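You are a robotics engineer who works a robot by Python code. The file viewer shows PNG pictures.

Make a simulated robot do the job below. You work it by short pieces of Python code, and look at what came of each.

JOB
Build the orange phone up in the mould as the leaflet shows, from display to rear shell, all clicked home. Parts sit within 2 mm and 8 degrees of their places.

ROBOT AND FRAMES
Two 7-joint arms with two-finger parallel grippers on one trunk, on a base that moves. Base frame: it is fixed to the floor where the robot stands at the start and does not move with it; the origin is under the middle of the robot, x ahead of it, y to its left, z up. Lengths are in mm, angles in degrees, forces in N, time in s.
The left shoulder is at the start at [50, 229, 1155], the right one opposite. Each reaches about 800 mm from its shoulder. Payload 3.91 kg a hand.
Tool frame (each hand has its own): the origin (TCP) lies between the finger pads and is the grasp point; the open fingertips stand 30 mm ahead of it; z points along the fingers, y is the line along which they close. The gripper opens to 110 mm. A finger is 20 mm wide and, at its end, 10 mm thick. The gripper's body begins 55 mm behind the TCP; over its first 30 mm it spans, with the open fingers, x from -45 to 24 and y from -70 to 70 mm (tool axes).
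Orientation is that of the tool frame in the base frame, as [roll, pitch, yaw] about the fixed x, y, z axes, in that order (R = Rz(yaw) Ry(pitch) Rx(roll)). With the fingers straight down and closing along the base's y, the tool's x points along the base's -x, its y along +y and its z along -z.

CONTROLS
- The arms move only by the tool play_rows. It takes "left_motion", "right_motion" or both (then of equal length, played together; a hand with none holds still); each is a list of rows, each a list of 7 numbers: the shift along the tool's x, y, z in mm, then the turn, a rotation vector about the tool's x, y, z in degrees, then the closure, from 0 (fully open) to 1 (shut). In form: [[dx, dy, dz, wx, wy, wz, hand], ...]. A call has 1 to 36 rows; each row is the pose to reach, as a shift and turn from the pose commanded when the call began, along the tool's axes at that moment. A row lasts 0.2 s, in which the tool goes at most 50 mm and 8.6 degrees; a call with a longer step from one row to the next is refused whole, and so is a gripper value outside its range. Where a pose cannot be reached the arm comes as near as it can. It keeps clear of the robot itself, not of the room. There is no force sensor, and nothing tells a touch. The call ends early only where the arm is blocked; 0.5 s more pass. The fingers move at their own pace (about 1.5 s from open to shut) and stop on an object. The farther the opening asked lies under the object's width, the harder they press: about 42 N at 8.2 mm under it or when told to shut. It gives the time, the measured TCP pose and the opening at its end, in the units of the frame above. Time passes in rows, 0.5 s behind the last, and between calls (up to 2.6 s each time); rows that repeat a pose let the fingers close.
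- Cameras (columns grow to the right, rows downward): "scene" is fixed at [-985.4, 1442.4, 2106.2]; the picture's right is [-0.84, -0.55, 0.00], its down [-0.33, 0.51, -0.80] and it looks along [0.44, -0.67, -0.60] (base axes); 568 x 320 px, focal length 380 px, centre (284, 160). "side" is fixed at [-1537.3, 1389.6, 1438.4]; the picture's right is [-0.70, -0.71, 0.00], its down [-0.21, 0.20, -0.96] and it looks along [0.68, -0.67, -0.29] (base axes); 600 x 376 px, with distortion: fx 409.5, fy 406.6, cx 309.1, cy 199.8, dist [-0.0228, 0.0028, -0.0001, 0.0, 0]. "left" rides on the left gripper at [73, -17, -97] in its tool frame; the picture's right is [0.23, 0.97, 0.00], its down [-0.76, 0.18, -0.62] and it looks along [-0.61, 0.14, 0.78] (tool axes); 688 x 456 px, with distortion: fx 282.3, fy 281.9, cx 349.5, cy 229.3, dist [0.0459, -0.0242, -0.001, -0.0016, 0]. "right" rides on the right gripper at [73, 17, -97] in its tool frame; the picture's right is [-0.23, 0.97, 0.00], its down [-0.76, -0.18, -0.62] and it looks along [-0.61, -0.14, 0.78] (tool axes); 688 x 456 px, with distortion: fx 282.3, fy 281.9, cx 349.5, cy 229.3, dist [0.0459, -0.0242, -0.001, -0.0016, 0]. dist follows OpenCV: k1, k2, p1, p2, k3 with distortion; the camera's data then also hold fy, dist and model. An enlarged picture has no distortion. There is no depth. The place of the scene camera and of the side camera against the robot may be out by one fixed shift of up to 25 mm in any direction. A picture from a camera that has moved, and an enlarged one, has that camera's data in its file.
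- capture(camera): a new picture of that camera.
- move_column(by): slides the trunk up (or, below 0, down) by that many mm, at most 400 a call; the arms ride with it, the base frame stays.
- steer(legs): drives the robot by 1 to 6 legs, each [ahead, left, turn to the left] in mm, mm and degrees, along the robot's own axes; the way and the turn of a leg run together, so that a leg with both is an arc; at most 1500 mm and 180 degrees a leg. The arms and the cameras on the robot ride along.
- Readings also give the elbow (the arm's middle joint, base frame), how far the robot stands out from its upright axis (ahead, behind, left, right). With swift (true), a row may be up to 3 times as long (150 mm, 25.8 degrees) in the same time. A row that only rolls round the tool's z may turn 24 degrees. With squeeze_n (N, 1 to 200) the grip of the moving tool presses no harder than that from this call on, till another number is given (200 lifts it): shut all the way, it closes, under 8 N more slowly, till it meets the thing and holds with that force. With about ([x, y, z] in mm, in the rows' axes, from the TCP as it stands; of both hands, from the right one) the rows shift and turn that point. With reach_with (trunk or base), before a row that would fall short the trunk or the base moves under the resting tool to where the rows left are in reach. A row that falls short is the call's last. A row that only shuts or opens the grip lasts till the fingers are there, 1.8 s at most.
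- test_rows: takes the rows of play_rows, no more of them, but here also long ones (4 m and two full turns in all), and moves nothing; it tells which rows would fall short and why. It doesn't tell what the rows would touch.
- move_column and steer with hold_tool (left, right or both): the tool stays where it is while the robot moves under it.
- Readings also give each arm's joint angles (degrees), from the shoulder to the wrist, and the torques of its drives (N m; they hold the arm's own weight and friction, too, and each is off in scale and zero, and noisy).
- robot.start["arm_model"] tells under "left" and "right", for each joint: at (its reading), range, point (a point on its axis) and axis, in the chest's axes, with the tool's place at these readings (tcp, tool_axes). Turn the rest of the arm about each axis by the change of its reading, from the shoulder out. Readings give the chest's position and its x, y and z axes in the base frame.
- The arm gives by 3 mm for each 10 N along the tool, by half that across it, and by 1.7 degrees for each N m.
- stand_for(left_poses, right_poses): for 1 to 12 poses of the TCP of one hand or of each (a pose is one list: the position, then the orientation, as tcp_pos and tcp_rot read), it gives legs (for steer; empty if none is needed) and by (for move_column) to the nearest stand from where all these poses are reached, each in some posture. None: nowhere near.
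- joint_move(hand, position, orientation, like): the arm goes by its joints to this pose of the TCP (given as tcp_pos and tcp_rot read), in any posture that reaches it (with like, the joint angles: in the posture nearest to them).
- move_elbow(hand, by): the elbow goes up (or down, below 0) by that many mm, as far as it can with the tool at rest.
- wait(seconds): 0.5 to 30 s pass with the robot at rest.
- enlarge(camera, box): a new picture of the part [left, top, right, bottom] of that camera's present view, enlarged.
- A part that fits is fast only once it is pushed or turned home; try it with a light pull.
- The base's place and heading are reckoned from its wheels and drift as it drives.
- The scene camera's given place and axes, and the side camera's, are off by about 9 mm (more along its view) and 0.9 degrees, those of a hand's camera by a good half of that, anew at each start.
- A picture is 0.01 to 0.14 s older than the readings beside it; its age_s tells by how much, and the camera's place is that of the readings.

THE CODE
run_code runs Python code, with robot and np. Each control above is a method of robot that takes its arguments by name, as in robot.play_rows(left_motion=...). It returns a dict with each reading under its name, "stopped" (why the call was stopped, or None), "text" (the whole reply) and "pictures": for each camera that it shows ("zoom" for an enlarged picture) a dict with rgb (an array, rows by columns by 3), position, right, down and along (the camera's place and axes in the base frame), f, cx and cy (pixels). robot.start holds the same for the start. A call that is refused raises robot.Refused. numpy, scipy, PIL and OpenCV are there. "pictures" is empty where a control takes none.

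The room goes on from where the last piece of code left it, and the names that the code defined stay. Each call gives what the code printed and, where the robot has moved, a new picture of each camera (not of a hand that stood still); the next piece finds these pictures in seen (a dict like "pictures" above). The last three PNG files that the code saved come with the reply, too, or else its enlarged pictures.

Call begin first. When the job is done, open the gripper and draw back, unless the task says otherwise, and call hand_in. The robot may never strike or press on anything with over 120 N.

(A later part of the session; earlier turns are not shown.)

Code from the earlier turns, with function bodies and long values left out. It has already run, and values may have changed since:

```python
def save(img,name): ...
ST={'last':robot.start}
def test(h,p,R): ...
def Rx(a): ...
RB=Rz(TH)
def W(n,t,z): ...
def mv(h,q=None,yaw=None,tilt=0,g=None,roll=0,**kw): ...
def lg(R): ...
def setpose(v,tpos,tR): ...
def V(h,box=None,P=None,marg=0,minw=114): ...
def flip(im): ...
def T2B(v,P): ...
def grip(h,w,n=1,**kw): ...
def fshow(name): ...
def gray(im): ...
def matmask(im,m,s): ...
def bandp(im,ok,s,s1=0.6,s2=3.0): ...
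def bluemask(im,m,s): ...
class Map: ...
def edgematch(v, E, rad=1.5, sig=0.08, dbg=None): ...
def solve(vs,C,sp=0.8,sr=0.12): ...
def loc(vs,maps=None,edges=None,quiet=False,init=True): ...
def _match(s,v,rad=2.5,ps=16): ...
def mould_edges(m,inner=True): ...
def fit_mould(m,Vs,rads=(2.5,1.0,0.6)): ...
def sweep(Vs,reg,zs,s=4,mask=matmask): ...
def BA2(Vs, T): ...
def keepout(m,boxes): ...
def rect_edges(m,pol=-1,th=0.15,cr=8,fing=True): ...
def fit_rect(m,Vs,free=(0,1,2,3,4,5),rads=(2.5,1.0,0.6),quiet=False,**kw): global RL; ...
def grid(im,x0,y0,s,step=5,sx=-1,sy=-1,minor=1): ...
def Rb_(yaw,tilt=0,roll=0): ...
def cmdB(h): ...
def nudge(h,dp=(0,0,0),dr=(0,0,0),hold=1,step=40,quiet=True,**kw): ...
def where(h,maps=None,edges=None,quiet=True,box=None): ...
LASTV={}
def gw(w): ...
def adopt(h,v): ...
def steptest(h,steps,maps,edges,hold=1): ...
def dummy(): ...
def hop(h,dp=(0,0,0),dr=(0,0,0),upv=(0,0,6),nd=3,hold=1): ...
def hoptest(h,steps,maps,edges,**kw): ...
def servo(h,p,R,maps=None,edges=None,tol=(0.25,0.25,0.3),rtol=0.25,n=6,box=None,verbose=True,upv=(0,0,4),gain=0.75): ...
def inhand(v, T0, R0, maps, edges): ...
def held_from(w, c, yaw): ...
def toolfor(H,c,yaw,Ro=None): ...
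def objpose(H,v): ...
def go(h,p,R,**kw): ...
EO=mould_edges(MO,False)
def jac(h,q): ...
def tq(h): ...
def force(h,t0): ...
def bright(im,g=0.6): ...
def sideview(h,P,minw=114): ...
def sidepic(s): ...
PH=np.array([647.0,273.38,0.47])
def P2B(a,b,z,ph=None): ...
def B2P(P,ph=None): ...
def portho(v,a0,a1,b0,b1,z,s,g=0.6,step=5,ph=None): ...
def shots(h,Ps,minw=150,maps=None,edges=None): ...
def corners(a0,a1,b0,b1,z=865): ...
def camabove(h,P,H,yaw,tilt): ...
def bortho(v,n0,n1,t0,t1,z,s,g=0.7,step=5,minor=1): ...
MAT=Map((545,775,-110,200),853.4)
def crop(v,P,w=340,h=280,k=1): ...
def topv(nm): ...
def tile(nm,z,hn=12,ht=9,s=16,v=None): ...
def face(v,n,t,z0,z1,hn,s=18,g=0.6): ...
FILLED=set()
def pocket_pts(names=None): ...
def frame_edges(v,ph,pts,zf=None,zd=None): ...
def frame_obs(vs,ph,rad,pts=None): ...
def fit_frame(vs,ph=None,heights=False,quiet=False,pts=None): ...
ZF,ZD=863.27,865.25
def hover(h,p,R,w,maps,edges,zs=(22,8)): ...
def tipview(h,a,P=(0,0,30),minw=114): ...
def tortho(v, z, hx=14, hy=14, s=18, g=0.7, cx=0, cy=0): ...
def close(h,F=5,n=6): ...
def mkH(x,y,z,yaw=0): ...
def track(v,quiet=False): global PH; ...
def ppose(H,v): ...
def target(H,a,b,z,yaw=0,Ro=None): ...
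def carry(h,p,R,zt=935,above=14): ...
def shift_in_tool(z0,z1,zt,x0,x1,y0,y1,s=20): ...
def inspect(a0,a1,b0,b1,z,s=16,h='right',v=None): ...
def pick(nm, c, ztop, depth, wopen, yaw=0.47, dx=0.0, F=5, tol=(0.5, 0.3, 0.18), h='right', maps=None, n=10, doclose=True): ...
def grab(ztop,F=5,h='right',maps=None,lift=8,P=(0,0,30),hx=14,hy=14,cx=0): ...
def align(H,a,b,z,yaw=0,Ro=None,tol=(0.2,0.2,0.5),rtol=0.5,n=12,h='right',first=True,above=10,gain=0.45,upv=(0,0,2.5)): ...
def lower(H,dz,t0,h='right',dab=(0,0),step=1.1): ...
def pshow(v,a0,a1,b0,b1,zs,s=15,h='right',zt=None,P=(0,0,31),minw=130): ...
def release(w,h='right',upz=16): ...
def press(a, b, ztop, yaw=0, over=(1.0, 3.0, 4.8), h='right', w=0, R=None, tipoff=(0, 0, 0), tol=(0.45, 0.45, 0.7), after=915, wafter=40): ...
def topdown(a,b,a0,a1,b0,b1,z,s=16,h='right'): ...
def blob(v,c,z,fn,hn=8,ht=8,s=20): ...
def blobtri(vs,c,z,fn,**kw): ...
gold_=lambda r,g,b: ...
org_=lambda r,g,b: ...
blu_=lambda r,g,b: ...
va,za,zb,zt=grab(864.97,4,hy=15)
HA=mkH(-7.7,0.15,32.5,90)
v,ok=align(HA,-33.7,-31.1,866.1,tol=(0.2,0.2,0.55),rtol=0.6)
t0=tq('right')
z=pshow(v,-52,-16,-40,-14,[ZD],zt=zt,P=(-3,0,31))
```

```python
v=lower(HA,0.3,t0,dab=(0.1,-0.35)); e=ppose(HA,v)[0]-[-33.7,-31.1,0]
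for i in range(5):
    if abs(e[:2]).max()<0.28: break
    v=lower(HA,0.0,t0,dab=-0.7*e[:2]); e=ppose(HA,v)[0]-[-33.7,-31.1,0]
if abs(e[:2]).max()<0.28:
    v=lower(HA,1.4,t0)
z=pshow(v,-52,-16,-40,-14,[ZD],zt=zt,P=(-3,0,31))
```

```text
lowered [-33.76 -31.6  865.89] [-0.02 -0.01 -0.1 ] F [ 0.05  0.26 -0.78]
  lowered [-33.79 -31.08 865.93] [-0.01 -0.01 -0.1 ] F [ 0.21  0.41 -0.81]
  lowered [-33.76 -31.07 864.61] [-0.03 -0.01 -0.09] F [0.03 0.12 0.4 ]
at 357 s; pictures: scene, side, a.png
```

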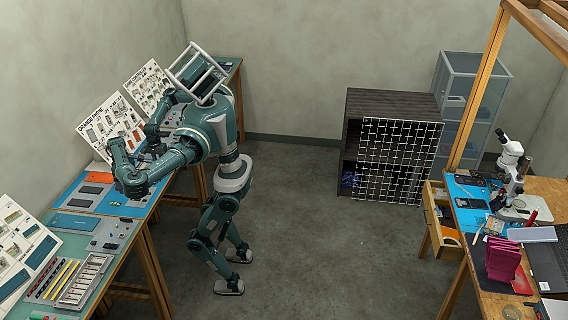

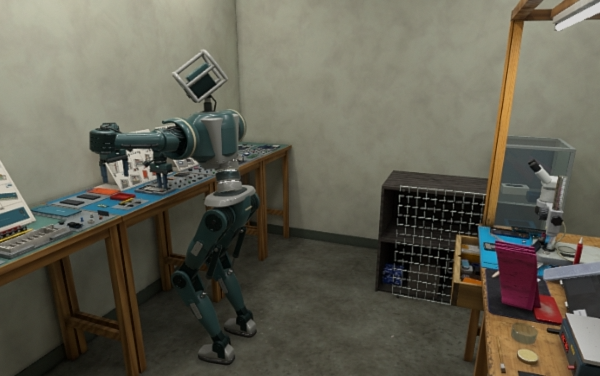

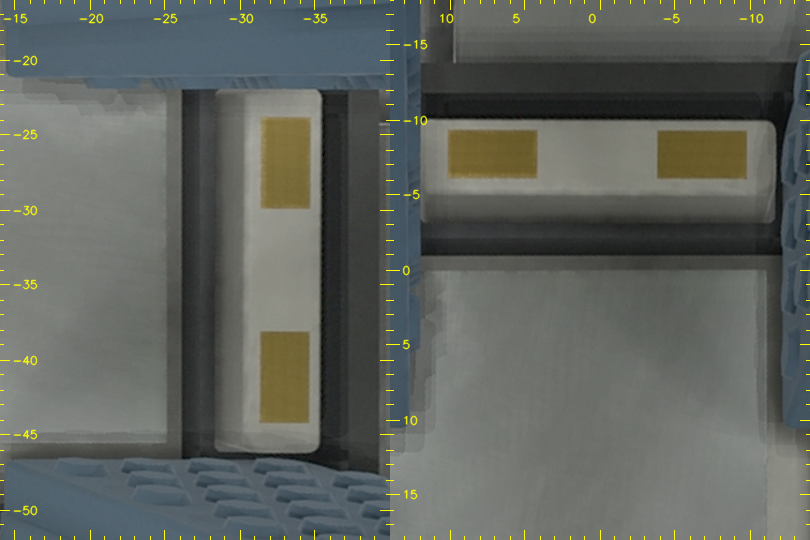

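```python
def pulltest(H,v,t0,reg,upz=1.3,P=(0,0,31),h='right',s=12,zs=None):
    z0=tipview(h,v,P,minw=150); d=v['T'][2]-cmdB(h)[0][2]
    nudge(h,(0,0,d+upz+0.3),step=1.3); v1=where(h,[MAT],EO); z1=tipview(h,v1,P,minw=150)
    print('  pulled',ppose(H,v1)[0],'rise %.2f'%(v1['T'][2]-v['T'][2]),'F',force(h,t0),'w',ST['last'][h+'_grip_width'])
    save(np.hstack([portho(z,*reg,ZD,s) for z in (z0,z1)]),'a.png'); return v1
v=lower(HA,1.5,t0); v=lower(HA,1.5,t0); v=lower(HA,1.3,t0)
v=pulltest(HA,v,t0,(-52,-16,-42,-12),P=(-3,0,31),s=16)
```

```text
lowered [-33.83 -31.02 863.13] [-0.05 -0.02 -0.09] F [-0.15  0.01  0.75]
  lowered [-33.78 -31.   862.9 ] [-0.06 -0.03 -0.11] F [ 0.1  -0.36  4.27]
  lowered [-33.8  -30.99 862.85] [-0.08 -0.06 -0.11] F [-0.08 -0.71  6.23]
  pulled [-33.4  -30.83 865.18] rise 2.33 F [ 0.23  1.47 -2.13] w 23.8
at 361 s; pictures: scene, side, a.png
```

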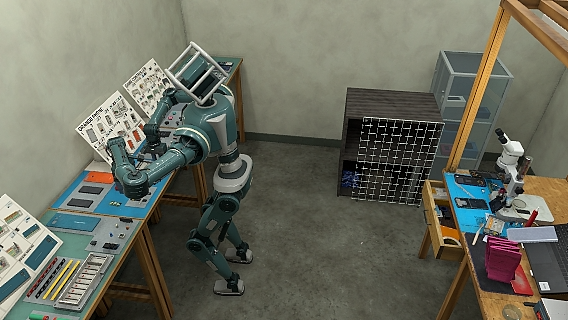

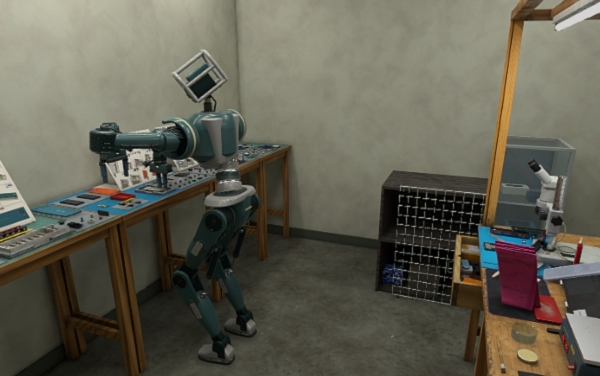

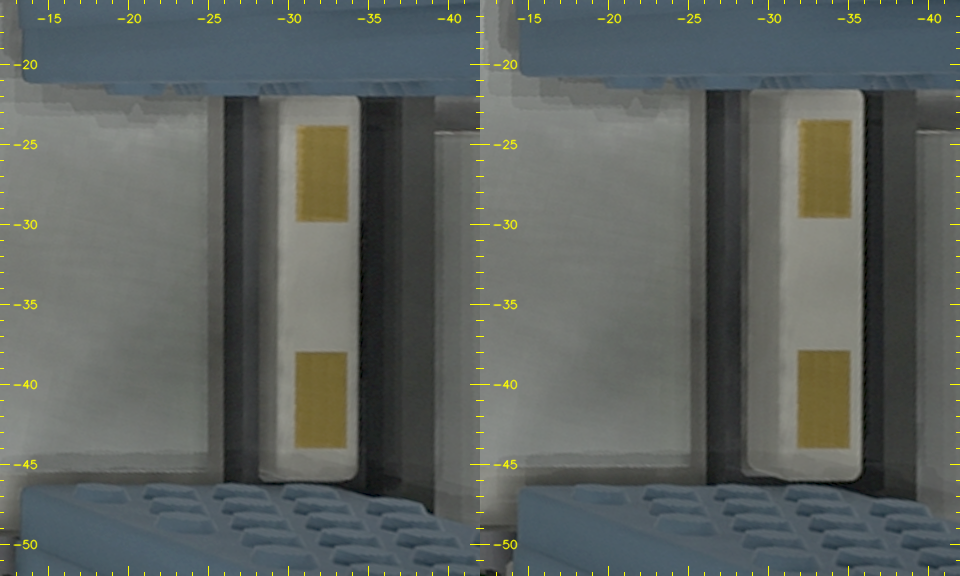

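```python
def settle(H,a,b,t0,v=None,tol=0.25,n=8,h='right',g=0.7):
    v=v or where(h,[MAT],EO); e=ppose(H,v)[0]-[a,b,0]
    for i in range(n):
        if (abs(e[:2])<tol).all(): return v,True
        v=lower(H,0.0,t0,h,dab=-g*e[:2]); e=ppose(H,v)[0]-[a,b,0]
    return v,bool((abs(e[:2])<tol).all())
track(v); z=tipview('right',v); print(shift_in_tool(zb,z,zt,-10.5,-4.5,-11,11), ppose(HA,v))
v,ok=settle(HA,-33.7,-31.1,t0,v)
if ok: v=lower(HA,1.7,t0)
z=pshow(v,-52,-16,-40,-14,[ZD],zt=zt,P=(-3,0,31))
```

```text
frame [647.   274.12   0.39] n 117 med 0.040
[ 1.95 -3.    0.44] (array([-33.73, -30.87, 865.18]), array([-0.02,  0.02, -0.19]))
  lowered [-33.71 -31.03 863.01] [-0.06 -0.02 -0.2 ] F [ 0.1   0.38 -0.42]
at 361 s; pictures: scene, side, a.png
```

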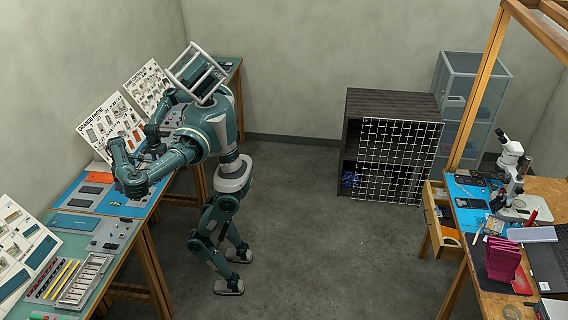

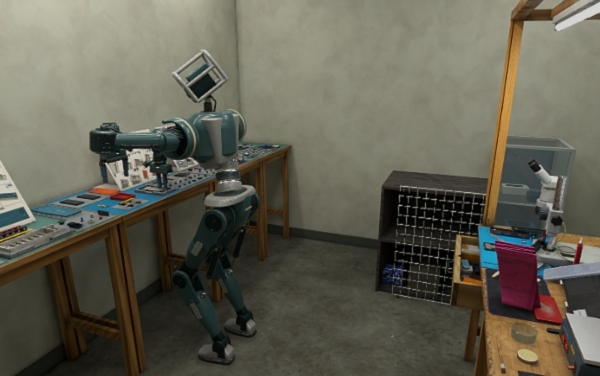

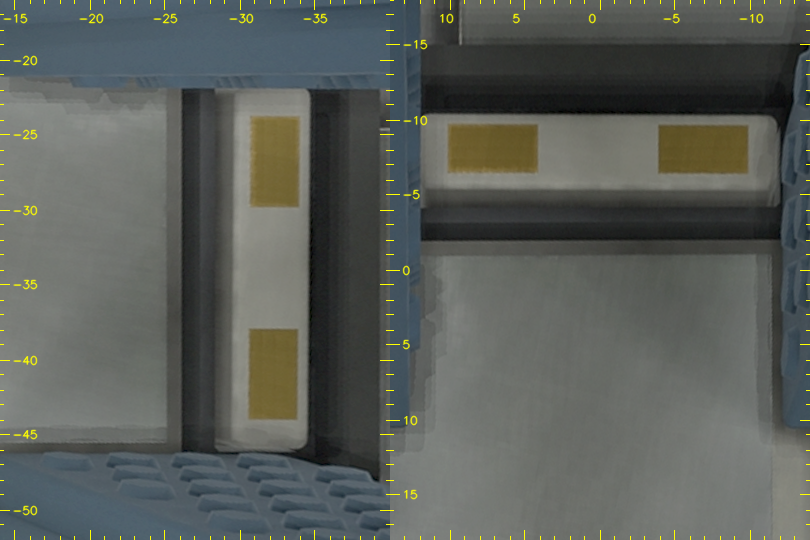

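```python
nudge('right',(0,0,0.6)); release(28,upz=12); FILLED.add('ant')
v=where('right',[MAT],EO); track(v); adopt('right',v)
i0=inspect(-50,-18,-40,-22,866.8,v=v)
v=press(-33.7,-23.2,866.8,yaw=-90,tol=(0.6,0.35,0.7),after=908,wafter=30)
i1=inspect(-50,-18,-40,-22,866.8,v=v); save(np.hstack([i0,i1]),'a.png')
```

```text
frame [647.39 274.27   0.51] n 141 med 0.047
  aligned 0 (array([-33.48, -23.19, 869.44]), array([-0.02, -0.04,  0.16]))
  press 1.0 [-34.26 -23.24 866.46] F [0.42 0.44 0.63]
  press 3.0 [-34.28 -23.26 866.31] F [-0.35  1.13  6.07]
  press 4.8 [-34.27 -23.19 866.25] F [-0.27 -0.74  8.13]
  frame [647.38 274.25   0.51] n 142 med 0.045
at 372 s; pictures: scene, right, side, a.png
```

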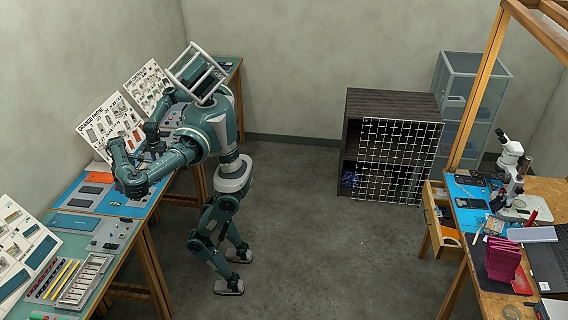

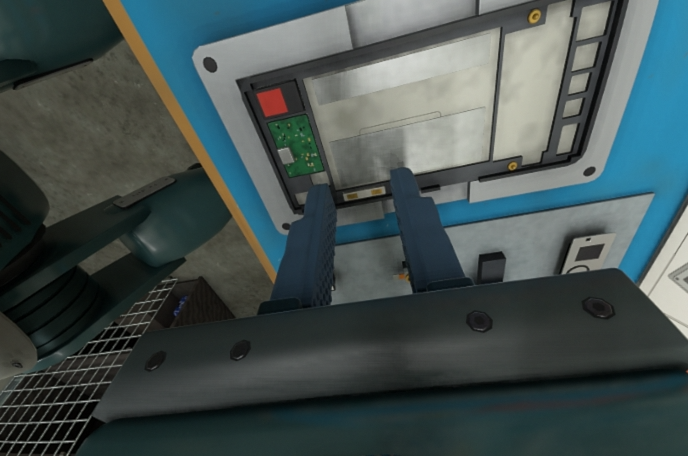

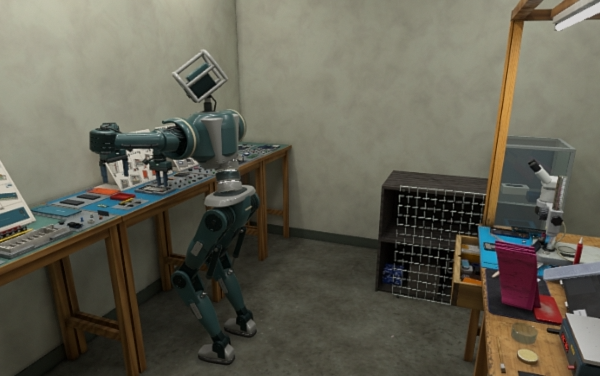

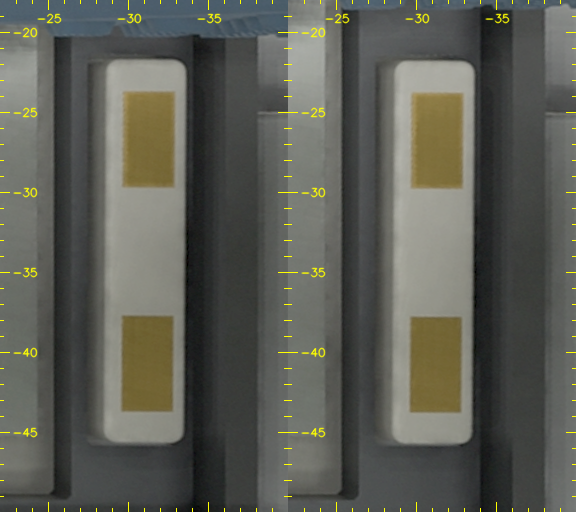

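```python
TIP=29.95
HA2=mkH(-7.7,0.15,TIP+2.2,90)
p,R=target(HA2,-33.7,-31.1,863.3)
go('right',p+[0,0,4],R,g=gw(29),step=4,hold=2,quiet=True); v=where('right',[MAT],EO); adopt('right',v)
go('right',p+[0,0,0.3],R,step=2,hold=1,quiet=True); t0=tq('right')
v,ok=settle(HA2,-33.7,-31.1,t0,tol=0.4); print(ppose(HA2,v))
close('right',4); v=where('right',[MAT],EO); print(ppose(HA2,v))
v=pulltest(HA2,v,t0,(-52,-16,-42,-12),P=(-3,0,31),s=16,upz=1.0)
```

```text
lowered [-34.04 -31.01 863.85] [-0.05 -0.04  0.1 ] F [ 0.22 -0.35  0.12]
(array([-34.04, -31.01, 863.85]), array([-0.05, -0.04,  0.1 ]))
  closed w 23.6
(array([-33.97, -31.02, 863.36]), array([-0.05, -0.06,  0.09]))
  pulled [-33.94 -30.96 864.27] rise 0.92 F [ 0.67  0.37 -1.5 ] w 23.6
at 378 s; pictures: scene, right, side, a.png
```

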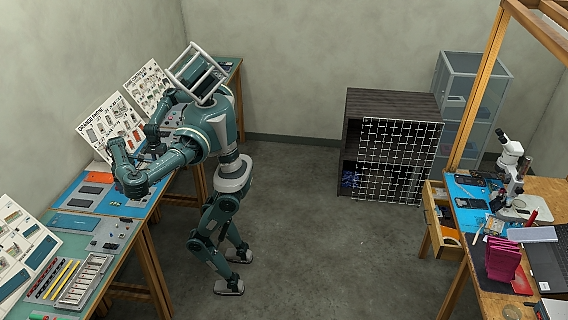

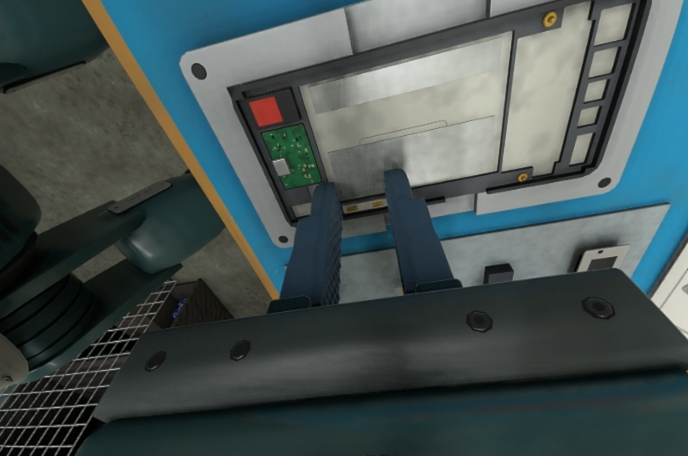

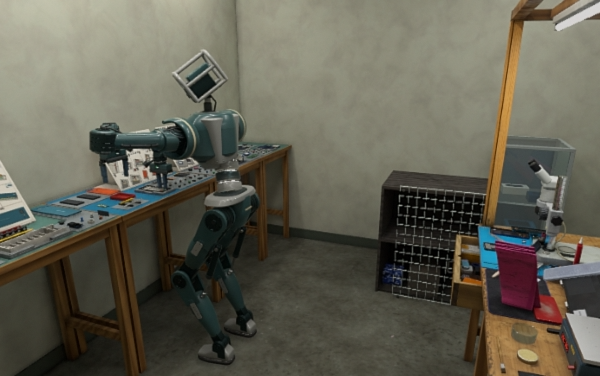

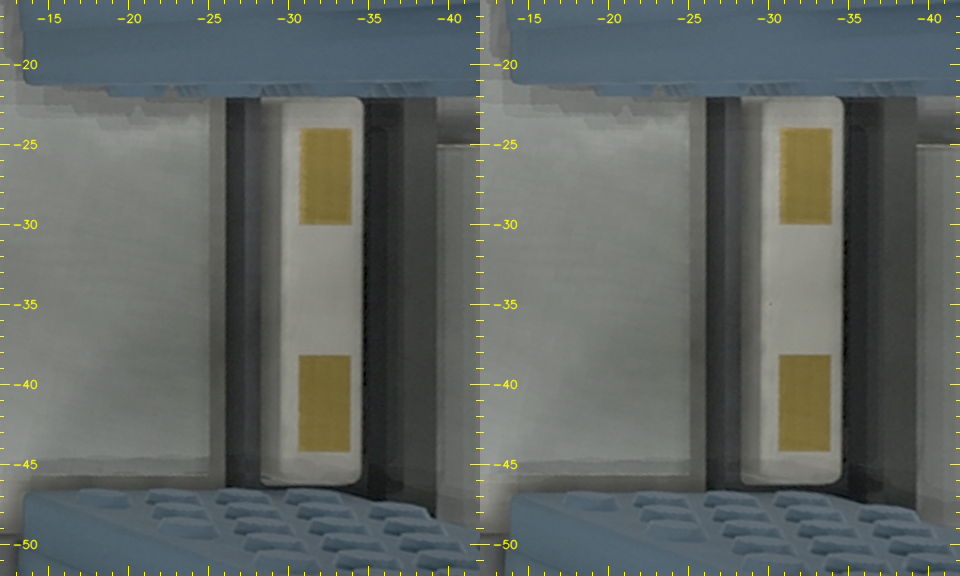

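```python
grip('right',28,1); nudge('right',(0,0,-1.3),step=1.3); v=where('right',[MAT],EO); print(ppose(HA2,v))
close('right',9); v=where('right',[MAT],EO); print(ppose(HA2,v))
v=pulltest(HA2,v,t0,(-52,-16,-42,-12),P=(-3,0,31),s=16,upz=1.0)
```

```text
(array([-33.9 , -31.03, 863.34]), array([-0.05, -0.06,  0.1 ]))
  closed w 23.4
(array([-33.92, -30.96, 863.39]), array([-0.07, -0.04,  0.1 ]))
  pulled [-33.95 -30.93 864.11] rise 0.71 F [ 0.32  0.18 -1.55] w 23.4
at 382 s; pictures: scene, side, a.png
```

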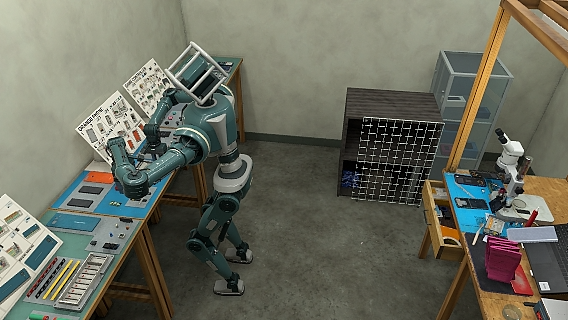

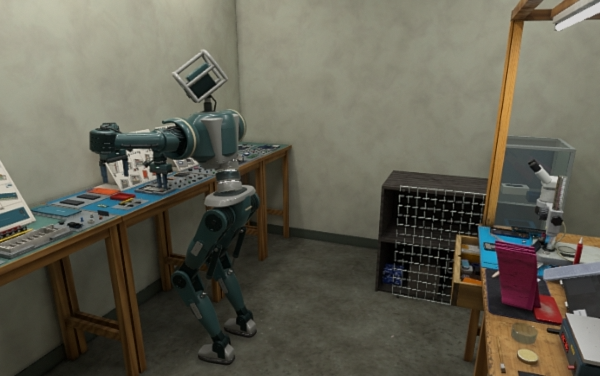

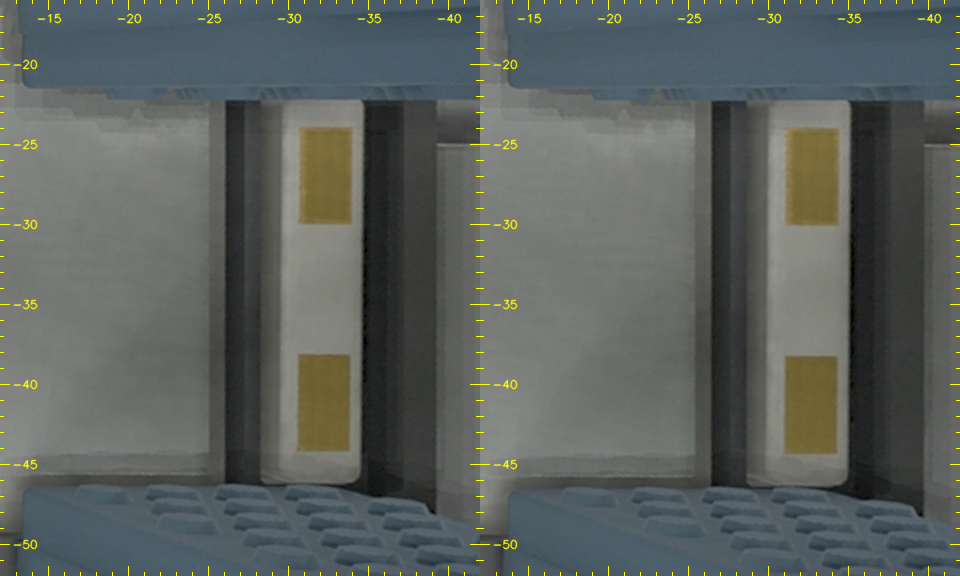

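```python
nudge('right',(0,0,-1.0),step=1.3); release(28,upz=20)
v=where('right',[MAT],EO); track(v); adopt('right',v)
mv('right',(610,230,940),-90,quiet=True); mv('right',(590,120,940),0,quiet=True)
v=pick('jack',(574.25,81.45),865.95,1.15,14.5,dx=6.1,tol=(0.5,0.3,0.18))
z=tipview('right',v); save(tortho(z,v['T'][2]-866.03,hx=15,cx=2),'a.png')
```

```text
frame [646.73 274.15   0.36] n 155 med 0.050
  hover [580.25  81.58 901.51] e [ 0.1  -0.08 -0.76] [ 0.21 -0.13  0.17] w 15.0
  at [580.35  81.77 894.93] e [-0.   -0.27 -0.18] [0.18 0.07 0.08] depth 0.97
at 404 s; pictures: scene, right, side, a.png
```

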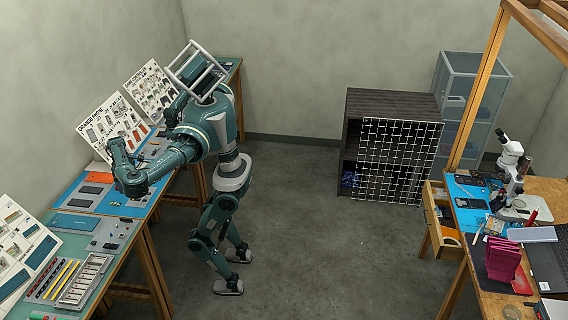

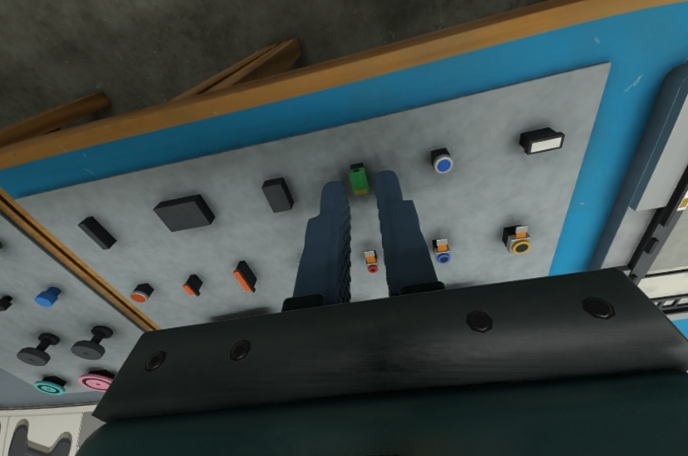

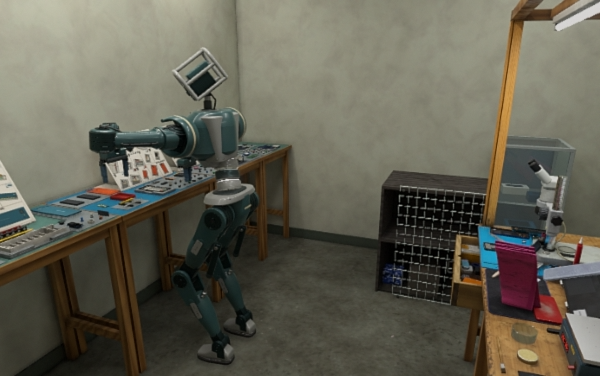

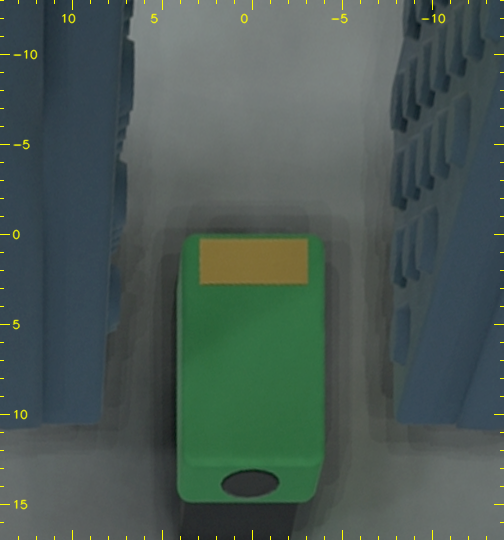

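```python
va,za,zb,zt=grab(866.03,5,hx=12,cx=4,P=(4,0,30))
```

```text
closed w 7.7
  closed at [580.44  81.26 894.96] top at tool z 28.93 lifted [580.07  81.42 902.08] w 7.7
at 407 s; pictures: scene, right, side, a.png
```

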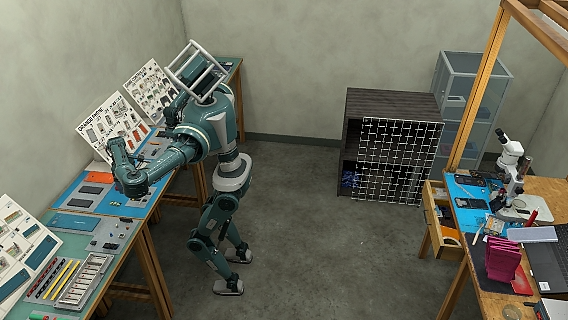

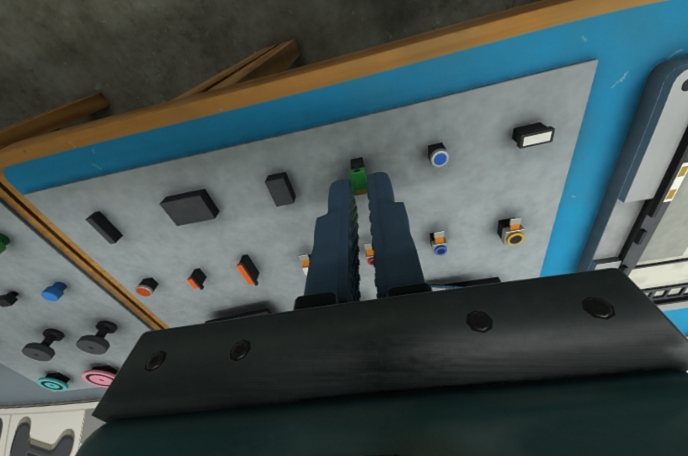

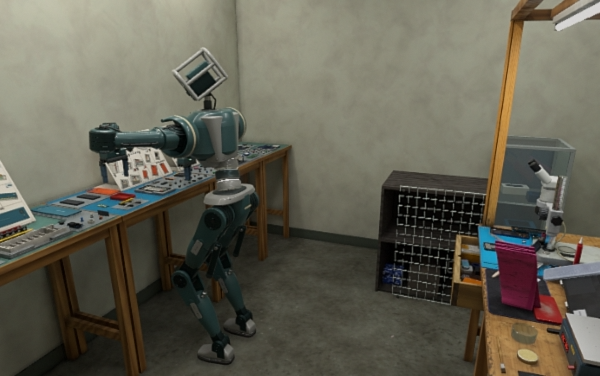

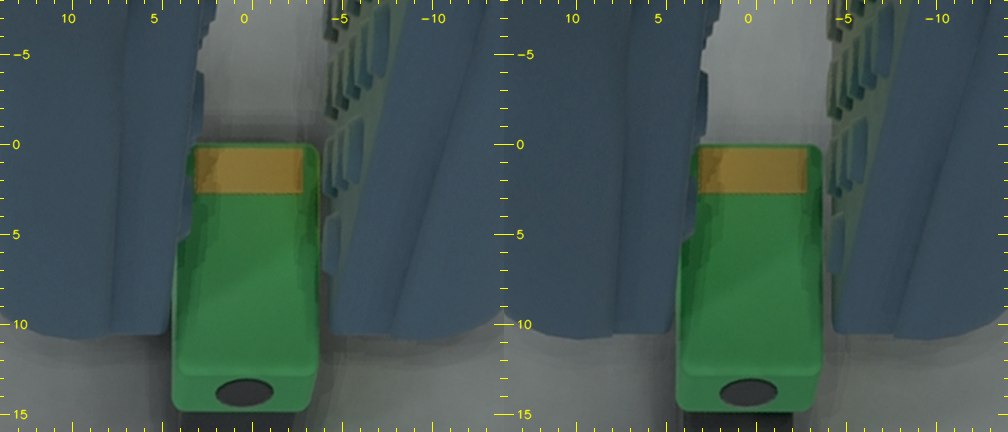

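```python
def approach(H,a,b,z,yaw=0,Ro=None,tol=(0.22,0.22,0.5),h='right',n=14,above=10,first=True,rtol=0.6,g=0.7):
    p,R=target(H,a,b,z,yaw,Ro)
    if first:
        carry(h,p,R,above=above)
        v=where(h,[MAT],EO); track(v); adopt(h,v); p,R=target(H,a,b,z,yaw,Ro)
        go(h,p+[0,0,1.0],R,step=4,hold=1,quiet=True)
    c=P2B(a,b,z); log=[]
    for i in range(n+1):
        v=where(h,[MAT],EO); e=c-(v['T']+v['TR']@H[0]); er=lg(R@v['TR'].T); log.append(np.round(e,2))
        ok=(abs(e)<tol).all() and abs(er).max()<rtol
        if ok or i==n: break
        dr=er*0.7*(abs(er)>0.35); r=nudge(h,e*g*(abs(e)>0.5*np.array(tol))-np.cross(np.radians(dr),v['TR']@H[0]),dr)
        if r['stopped']: break
    track(v,True); print('  aligned' if ok else '  NOT aligned',i,*ppose(H,v),'PH',PH)
    if not ok: print(np.array(log).T)
    return v,ok
HJ=mkH(6.15,0.17,33.55)
v,ok=approach(HJ,-66.7,-28.0,866.2,Ro=Rx(-4)); t0=tq('right')
if ok: v=lower(HJ,1.5,t0)
z=pshow(v,-80,-52,-40,-16,[ZD],zt=zt,P=(4,0,31))
```

```text
frame [646.95 273.95   0.28] n 59 med 0.055
  NOT aligned 14 [-66.98 -28.13 866.41] [-3.94  0.   -0.08] PH [646.98 273.99   0.31]
[[ 0.04 -0.05 -0.14 -0.17  0.02 -0.14 -0.24 -0.05  0.76 -0.25 -0.19  0.69 -0.39 -0.15  0.24]
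 [-0.46 -0.58  0.41  0.42 -0.64  0.36  0.37 -0.69  0.48  0.46 -0.7   0.45  0.51 -0.6   0.14]
 [-1.46 -0.31 -0.26 -0.32  0.7  -0.27 -0.3   0.74 -0.25 -0.19 -0.33 -0.3   0.82 -0.2  -0.21]]
at 418 s; pictures: scene, right, side, a.png
```

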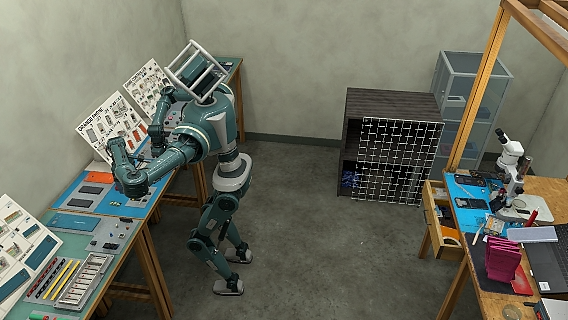

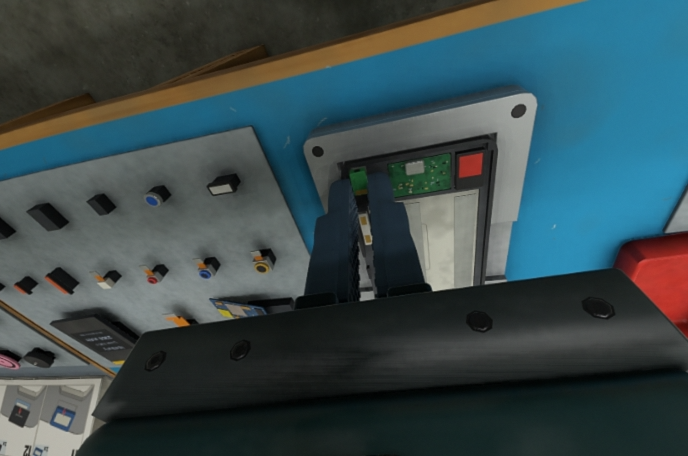

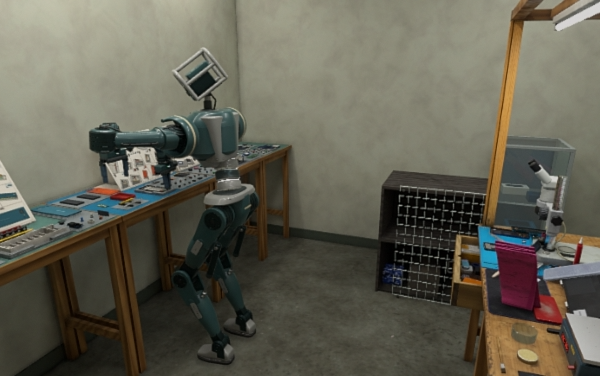

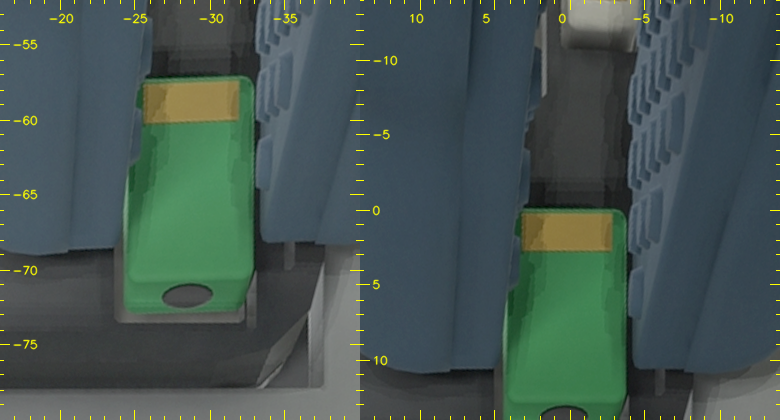

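```python
v=lower(HJ,1.6,t0,dab=(0.1,0.05)); track(v); print(ppose(HJ,v))
z=pshow(v,-80,-52,-40,-16,[ZD],zt=zt,P=(4,0,31)); print(shift_in_tool(zb,z,zt,-1,5,-3.5,2.5))
```

```text
lowered [-66.91 -27.98 865.11] [-3.94  0.   -0.05] F [-0.04 -0.31  1.8 ]
  frame [646.92 273.99   0.31] n 37 med 0.032
(array([-66.85, -27.99, 865.11]), array([-3.94,  0.  , -0.05]))
[ 1.25 -0.4   0.6 ]
at 419 s; pictures: scene, side, a.png
```

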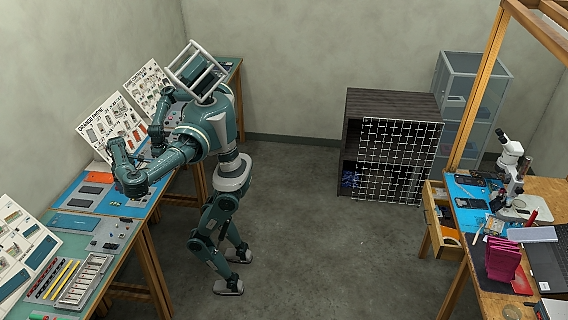

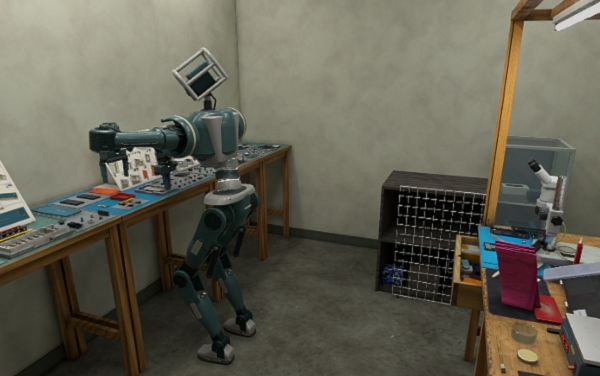

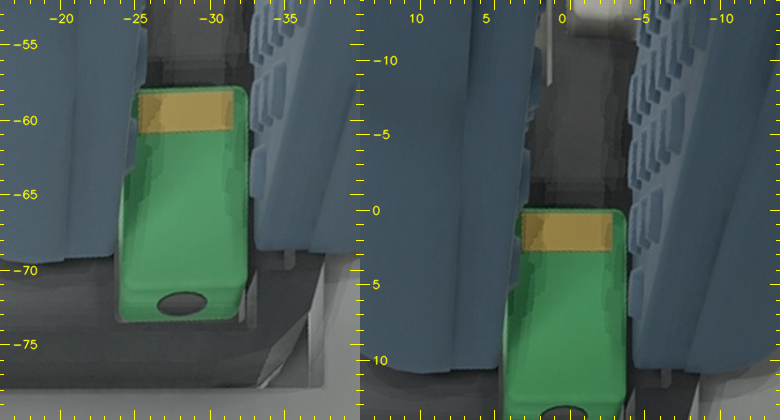

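```python
v=lower(HJ,0.9,t0); track(v); print(ppose(HJ,v))
z=pshow(v,-80,-52,-40,-16,[ZD],zt=zt,P=(4,0,31))
```

```text
lowered [-66.84 -27.95 864.41] [-3.93 -0.03 -0.05] F [ 0.17 -0.02  1.68]
  frame [646.83 273.96   0.31] n 37 med 0.025
(array([-66.75, -27.92, 864.41]), array([-3.93, -0.03, -0.05]))
at 420 s; pictures: scene, side, a.png
```

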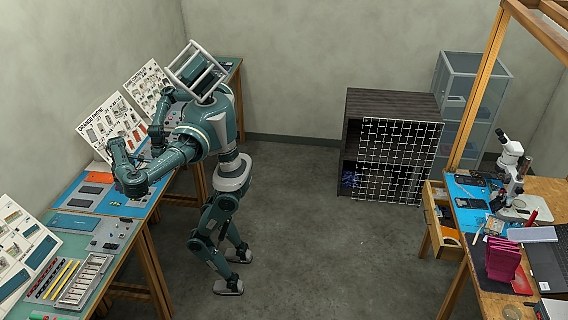

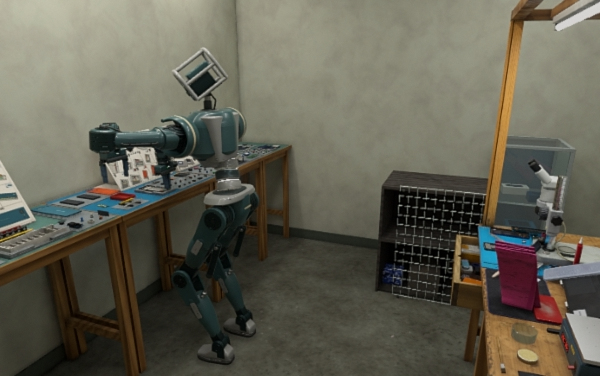

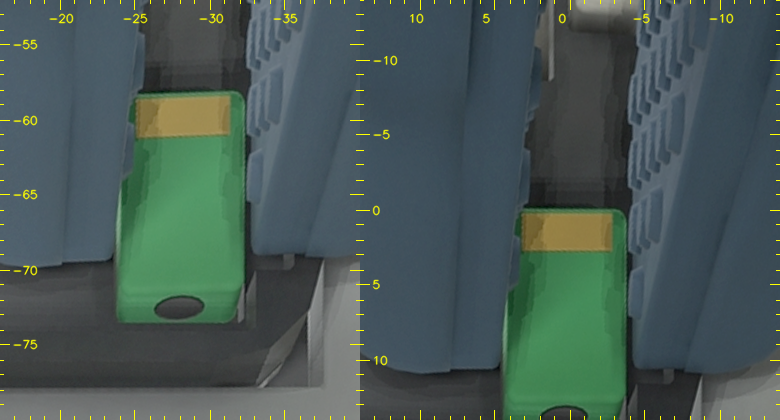

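```python
release(12); FILLED.add('jack')
v=where('right',[MAT],EO); adopt('right',v)
go('right',P2B(-60.4,-22.6,912),Rb_(PH[2]),g=gw(40),hold=2,quiet=True)
v=where('right',[MAT],EO); track(v); adopt('right',v)
i0=inspect(-78,-54,-38,-18,867.9,20,v=v)
P_,ar=blob(V('right',P=corners(-78,-54,-38,-18,867.9)),P2B(-62.1,-28,0)[:2],867.9,lambda r,g,b:(r>g)&(r>1.5*b),hn=4,ht=5); print(B2P(P_),ar)
if np.abs(B2P(P_)[:2]-[-62.1,-28]).max()<0.9:
    v=press(-60.4,-22.6,867.85,after=912)
    i1=inspect(-78,-54,-38,-18,867.9,20,v=v); save(np.hstack([i0,i1]),'a.png')
else: save(i0,'a.png')
```

```text
frame [646.84 273.47   0.5 ] n 81 med 0.034
[-62.94 -28.19 867.9 ] 14.1625
  aligned 4 (array([-60.81, -22.42, 870.09]), array([-0.05,  0.16, -0.16]))
  press 1.0 [-60.71 -22.34 867.57] F [0.33 0.35 0.39]
  press 3.0 [-60.7  -22.28 867.39] F [-0.19 -0.7   6.47]
  press 4.8 [-60.72 -22.24 867.29] F [-0.45 -1.02  8.33]
  frame [646.78 273.49   0.5 ] n 82 med 0.052
at 435 s; pictures: scene, right, side, a.png
```

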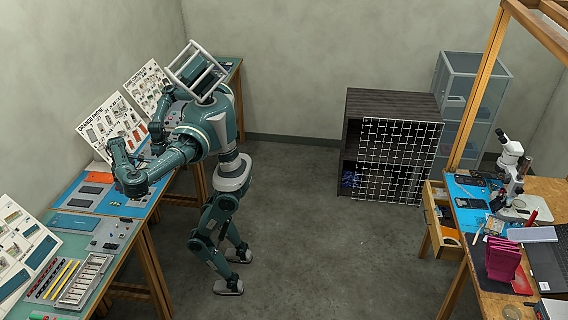

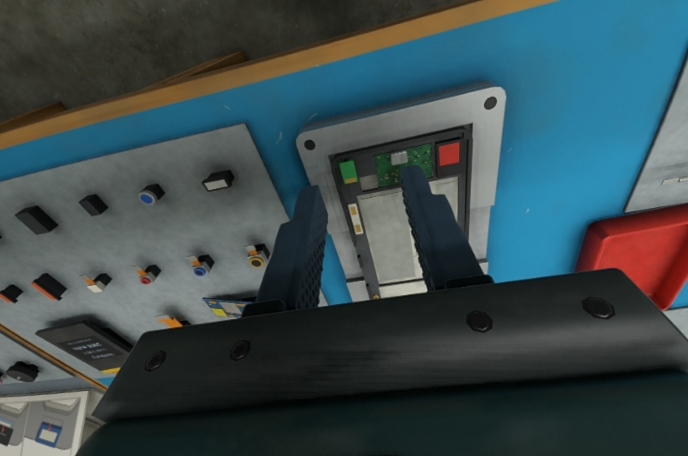

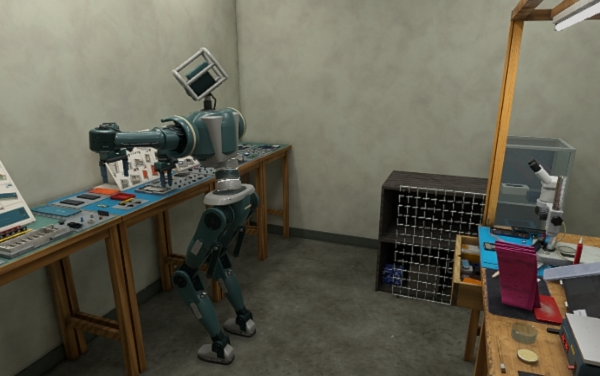

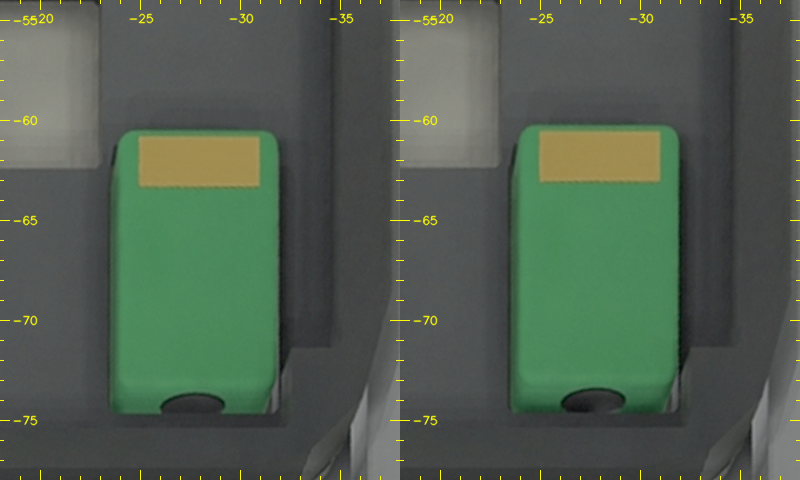

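```python
def zoomat(v,a0,a1,b0,b1,z,h='right'):
    w=V(h,P=corners(a0,a1,b0,b1,z)); setpose(w,v['T'],v['TR']); return w
w0=zoomat(v,-78,-54,-38,-18,867.9)
im=topdown(-55,-24,-78,-18,-38,-10,867.3,14); v=LASTV['right']; w1=zoomat(v,-78,-54,-38,-18,867.9)
P_,e=blobtri([w0,w1],P2B(-62.1,-28,0)[:2],867.9,lambda r,g,b:(r>g)&(r>1.5*b),hn=4,ht=5); print(B2P(P_),e)
save(im.transpose(1,0,2)[::-1],'a.png')
```

```text
frame [646.87 273.47   0.45] n 155 med 0.056
[-62.06 -28.03 868.18] [0.04 0.04]
at 437 s; pictures: scene, right, side, a.png
```

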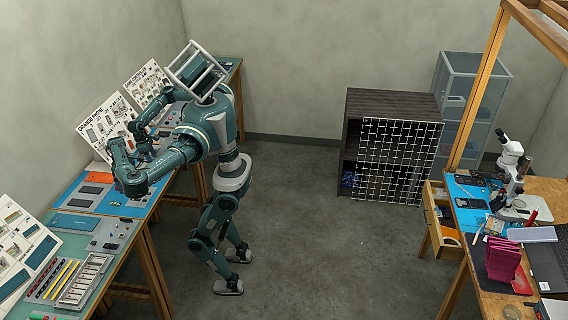

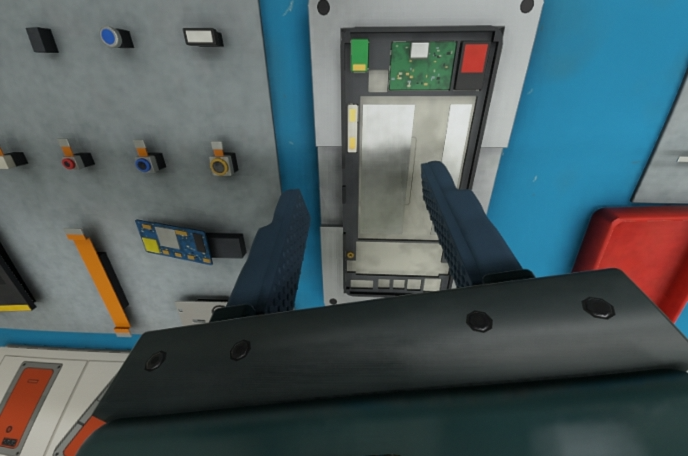

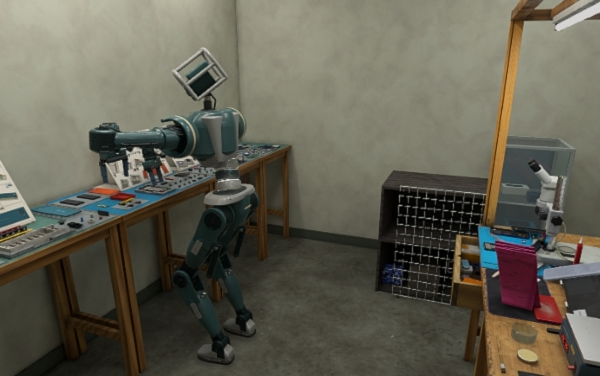

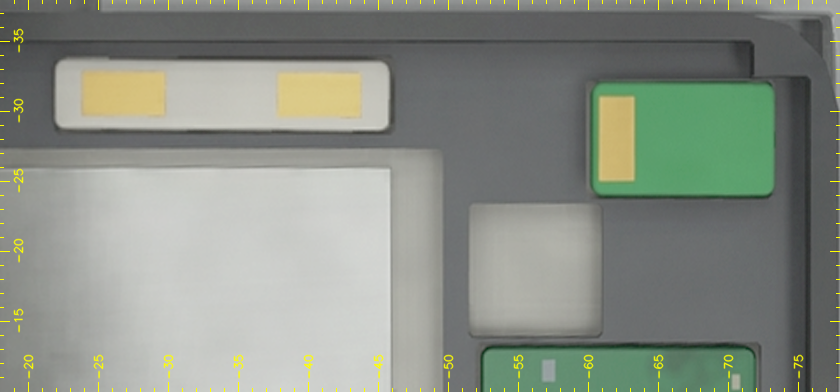

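```python
OBS={'rimL':(-78,78,34.85,37,868.25),'rimR1':(-78,-12.9,-37,-34.85,868.25),'rimR2':(-2.2,8.1,-37,-34.85,868.25),'rimR3':(28.75,78,-37,-34.85,868.25),
 'rimN':(-78,-75.9,-37,37,868.25),'rimF':(75.9,78,-37,37,868.25),'c1':(-78,-71.8,32.6,37,868.25),'c2':(-78,-71.8,-37,-32.6,868.25),'c3':(71.8,78,32.6,37,868.25),'c4':(71.8,78,-37,-32.6,868.25),
 'post1':(43,47.4,29.8,34.2,868.5),'post2':(43,47.4,-34.2,-29.8,868.5),
 'usb':(-72.2,-65.3,-4.5,4.5,867.5),'spk':(-72.2,-52.2,19,32,867.8),'ant':(-45.7,-21.7,-33.6,-28.6,866.85),'jack':(-73.2,-60.2,-32,-24,867.95)}
def finger_pts(w):
    xs=np.linspace(-10.3,10.3,22); ys=np.linspace(0,10.6,12); P=np.array([(x,s*(w/2+y),TIP) for s in (1,-1) for x in xs for y in ys]); return P
def clearance(T,R,ws,skip=(),zmarg=0.15):
    # T,R: tool pose in phone axes; least sideways distance to things that stand higher than the fingertips
    best=(99,None)
    for w in ws:
        P=T+finger_pts(w)@R.T
        for nm,(a0,a1,b0,b1,zt_) in OBS.items():
            if nm in skip: continue
            k=P[:,2]<zt_+zmarg
            if not k.any(): continue
            da=np.maximum(a0-P[k,0],P[k,0]-a1); db=np.maximum(b0-P[k,1],P[k,1]-b1)
            d=np.where((da<0)&(db<0),np.maximum(da,db),np.hypot(np.maximum(da,0),np.maximum(db,0))).min()
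            if d<best[0]: best=(d,nm)
    return best
out=[]
for yaw in range(-130,60,5):
    for dx in np.arange(-7,7.1,1):
        R=Rb_(yaw); T=np.array([-56.2,-18.5,865.5+TIP])-dx*R[:,0]; c=clearance(T,R,(9,12.5)); out.append((round(c[0],2),yaw,dx,c[1]))
print(sorted(out,reverse=True)[:12])
```

```text
[(np.float64(-0.8), -90, np.float64(-4.0), 'jack'), (np.float64(-1.16), -85, np.float64(-5.0), 'jack'), (np.float64(-1.26), -120, np.float64(-7.0), 'usb'), (np.float64(-1.3), -90, np.float64(-5.0), 'usb'), (np.float64(-1.3), -95, np.float64(-3.0), 'jack'), (np.float64(-1.37), 45, np.float64(7.0), 'ant'), (np.float64(-1.39), 45, np.float64(6.0), 'ant'), (np.float64(-1.4), 45, np.float64(5.0), 'ant'), (np.float64(-1.41), 45, np.float64(4.0), 'ant'), (np.float64(-1.43), 45, np.float64(3.0), 'ant'), (np.float64(-1.43), -85, np.float64(-6.0), 'usb'), (np.float64(-1.44), 50, np.float64(-2.0), 'ant')]
at 437 s; pictures: none, as the robot has not moved
```

```python
def servo2(h,p,R,maps,edges,tol,n=14,g=0.7,rtol=0.7):
    log=[]; rng=np.random.default_rng(int(ST['last']['time']*10))
    for i in range(n+1):
        v=where(h,maps,edges); e=p-v['T']; er=lg(R@v['TR'].T); log.append(np.round(e,2))
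        ok=v['ok'] and (abs(e)<tol).all() and abs(er).max()<rtol
        if ok or i==n or not v['ok']: break
        dr=er*0.5*(abs(er)>0.2)+(rng.normal(0,0.12,3) if i>=3 else 0)
        r=nudge(h,e*(g if i<3 else 0.5)*(abs(e)>0.5*np.array(tol)),dr)
        if r['stopped']: break
    if not ok: print('  not within tol',np.array(log).T)
    return v
def pick(c,ztop,depth,wopen,R,dx=0.0,tol=(0.5,0.3,0.18),h='right',maps=None,n=14,zt=930):
    maps=maps or [MAT]; g_=np.array([c[0],c[1],ztop-depth]); p=g_-R@np.array([dx,0,TIP])
    p0,R0=cmdB(h)
    if p0[2]<zt-5: go(h,(p0[0],p0[1],zt),R0,step=15,quiet=True)
    go(h,(p[0],p[1],zt),R,g=gw(wopen),step=35,hold=1,quiet=True)
    hover(h,p,R,wopen,maps,[],zs=(20,6))
    go(h,p+[0,0,0.5],R,step=3,hold=1,quiet=True)
    v=servo2(h,p,R,maps,[],tol,n)
    print('  at',v['T'],'e',p-v['T'],lg(R@v['TR'].T),'depth %.2f'%(ztop-T2B(v,(dx,0,TIP))[2]))
    return v
def bview(v,c,z,hn=12,ht=12,s=18,h='right',P=None):
    w=V(h,P=[(c[0],c[1],z)]); setpose(w,v['T'],v['TR']); return w,bortho(w,c[0]-hn,c[0]+hn,c[1]-ht,c[1]+ht,z,s)
Rm=Rb_(0.4,8)
print(clearance(np.array([-56.2,-18.5,865.65])-Rb_(0,8)@np.array([7.3,0,TIP]),Rb_(0,8),(9,12.5)))
v=pick((573.71,123.41),864.6,1.3,15.5,Rm,dx=7.3,tol=(0.35,0.3,0.2))
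w,im=bview(v,(574,123),864.64); save(im,'a.png')
```

```text
(np.float64(-0.4999999999999929), 'rimR1')
  hover [576.41 124.01 899.93] e [ 0.36 -0.58  0.04] [-0.02  0.26  0.01] w 18.0
  at [576.73 123.59 894.15] e [ 0.04 -0.16 -0.17] [ 0.03  0.01 -0.04] depth 1.13
at 443 s; pictures: scene, right, side, a.png
```

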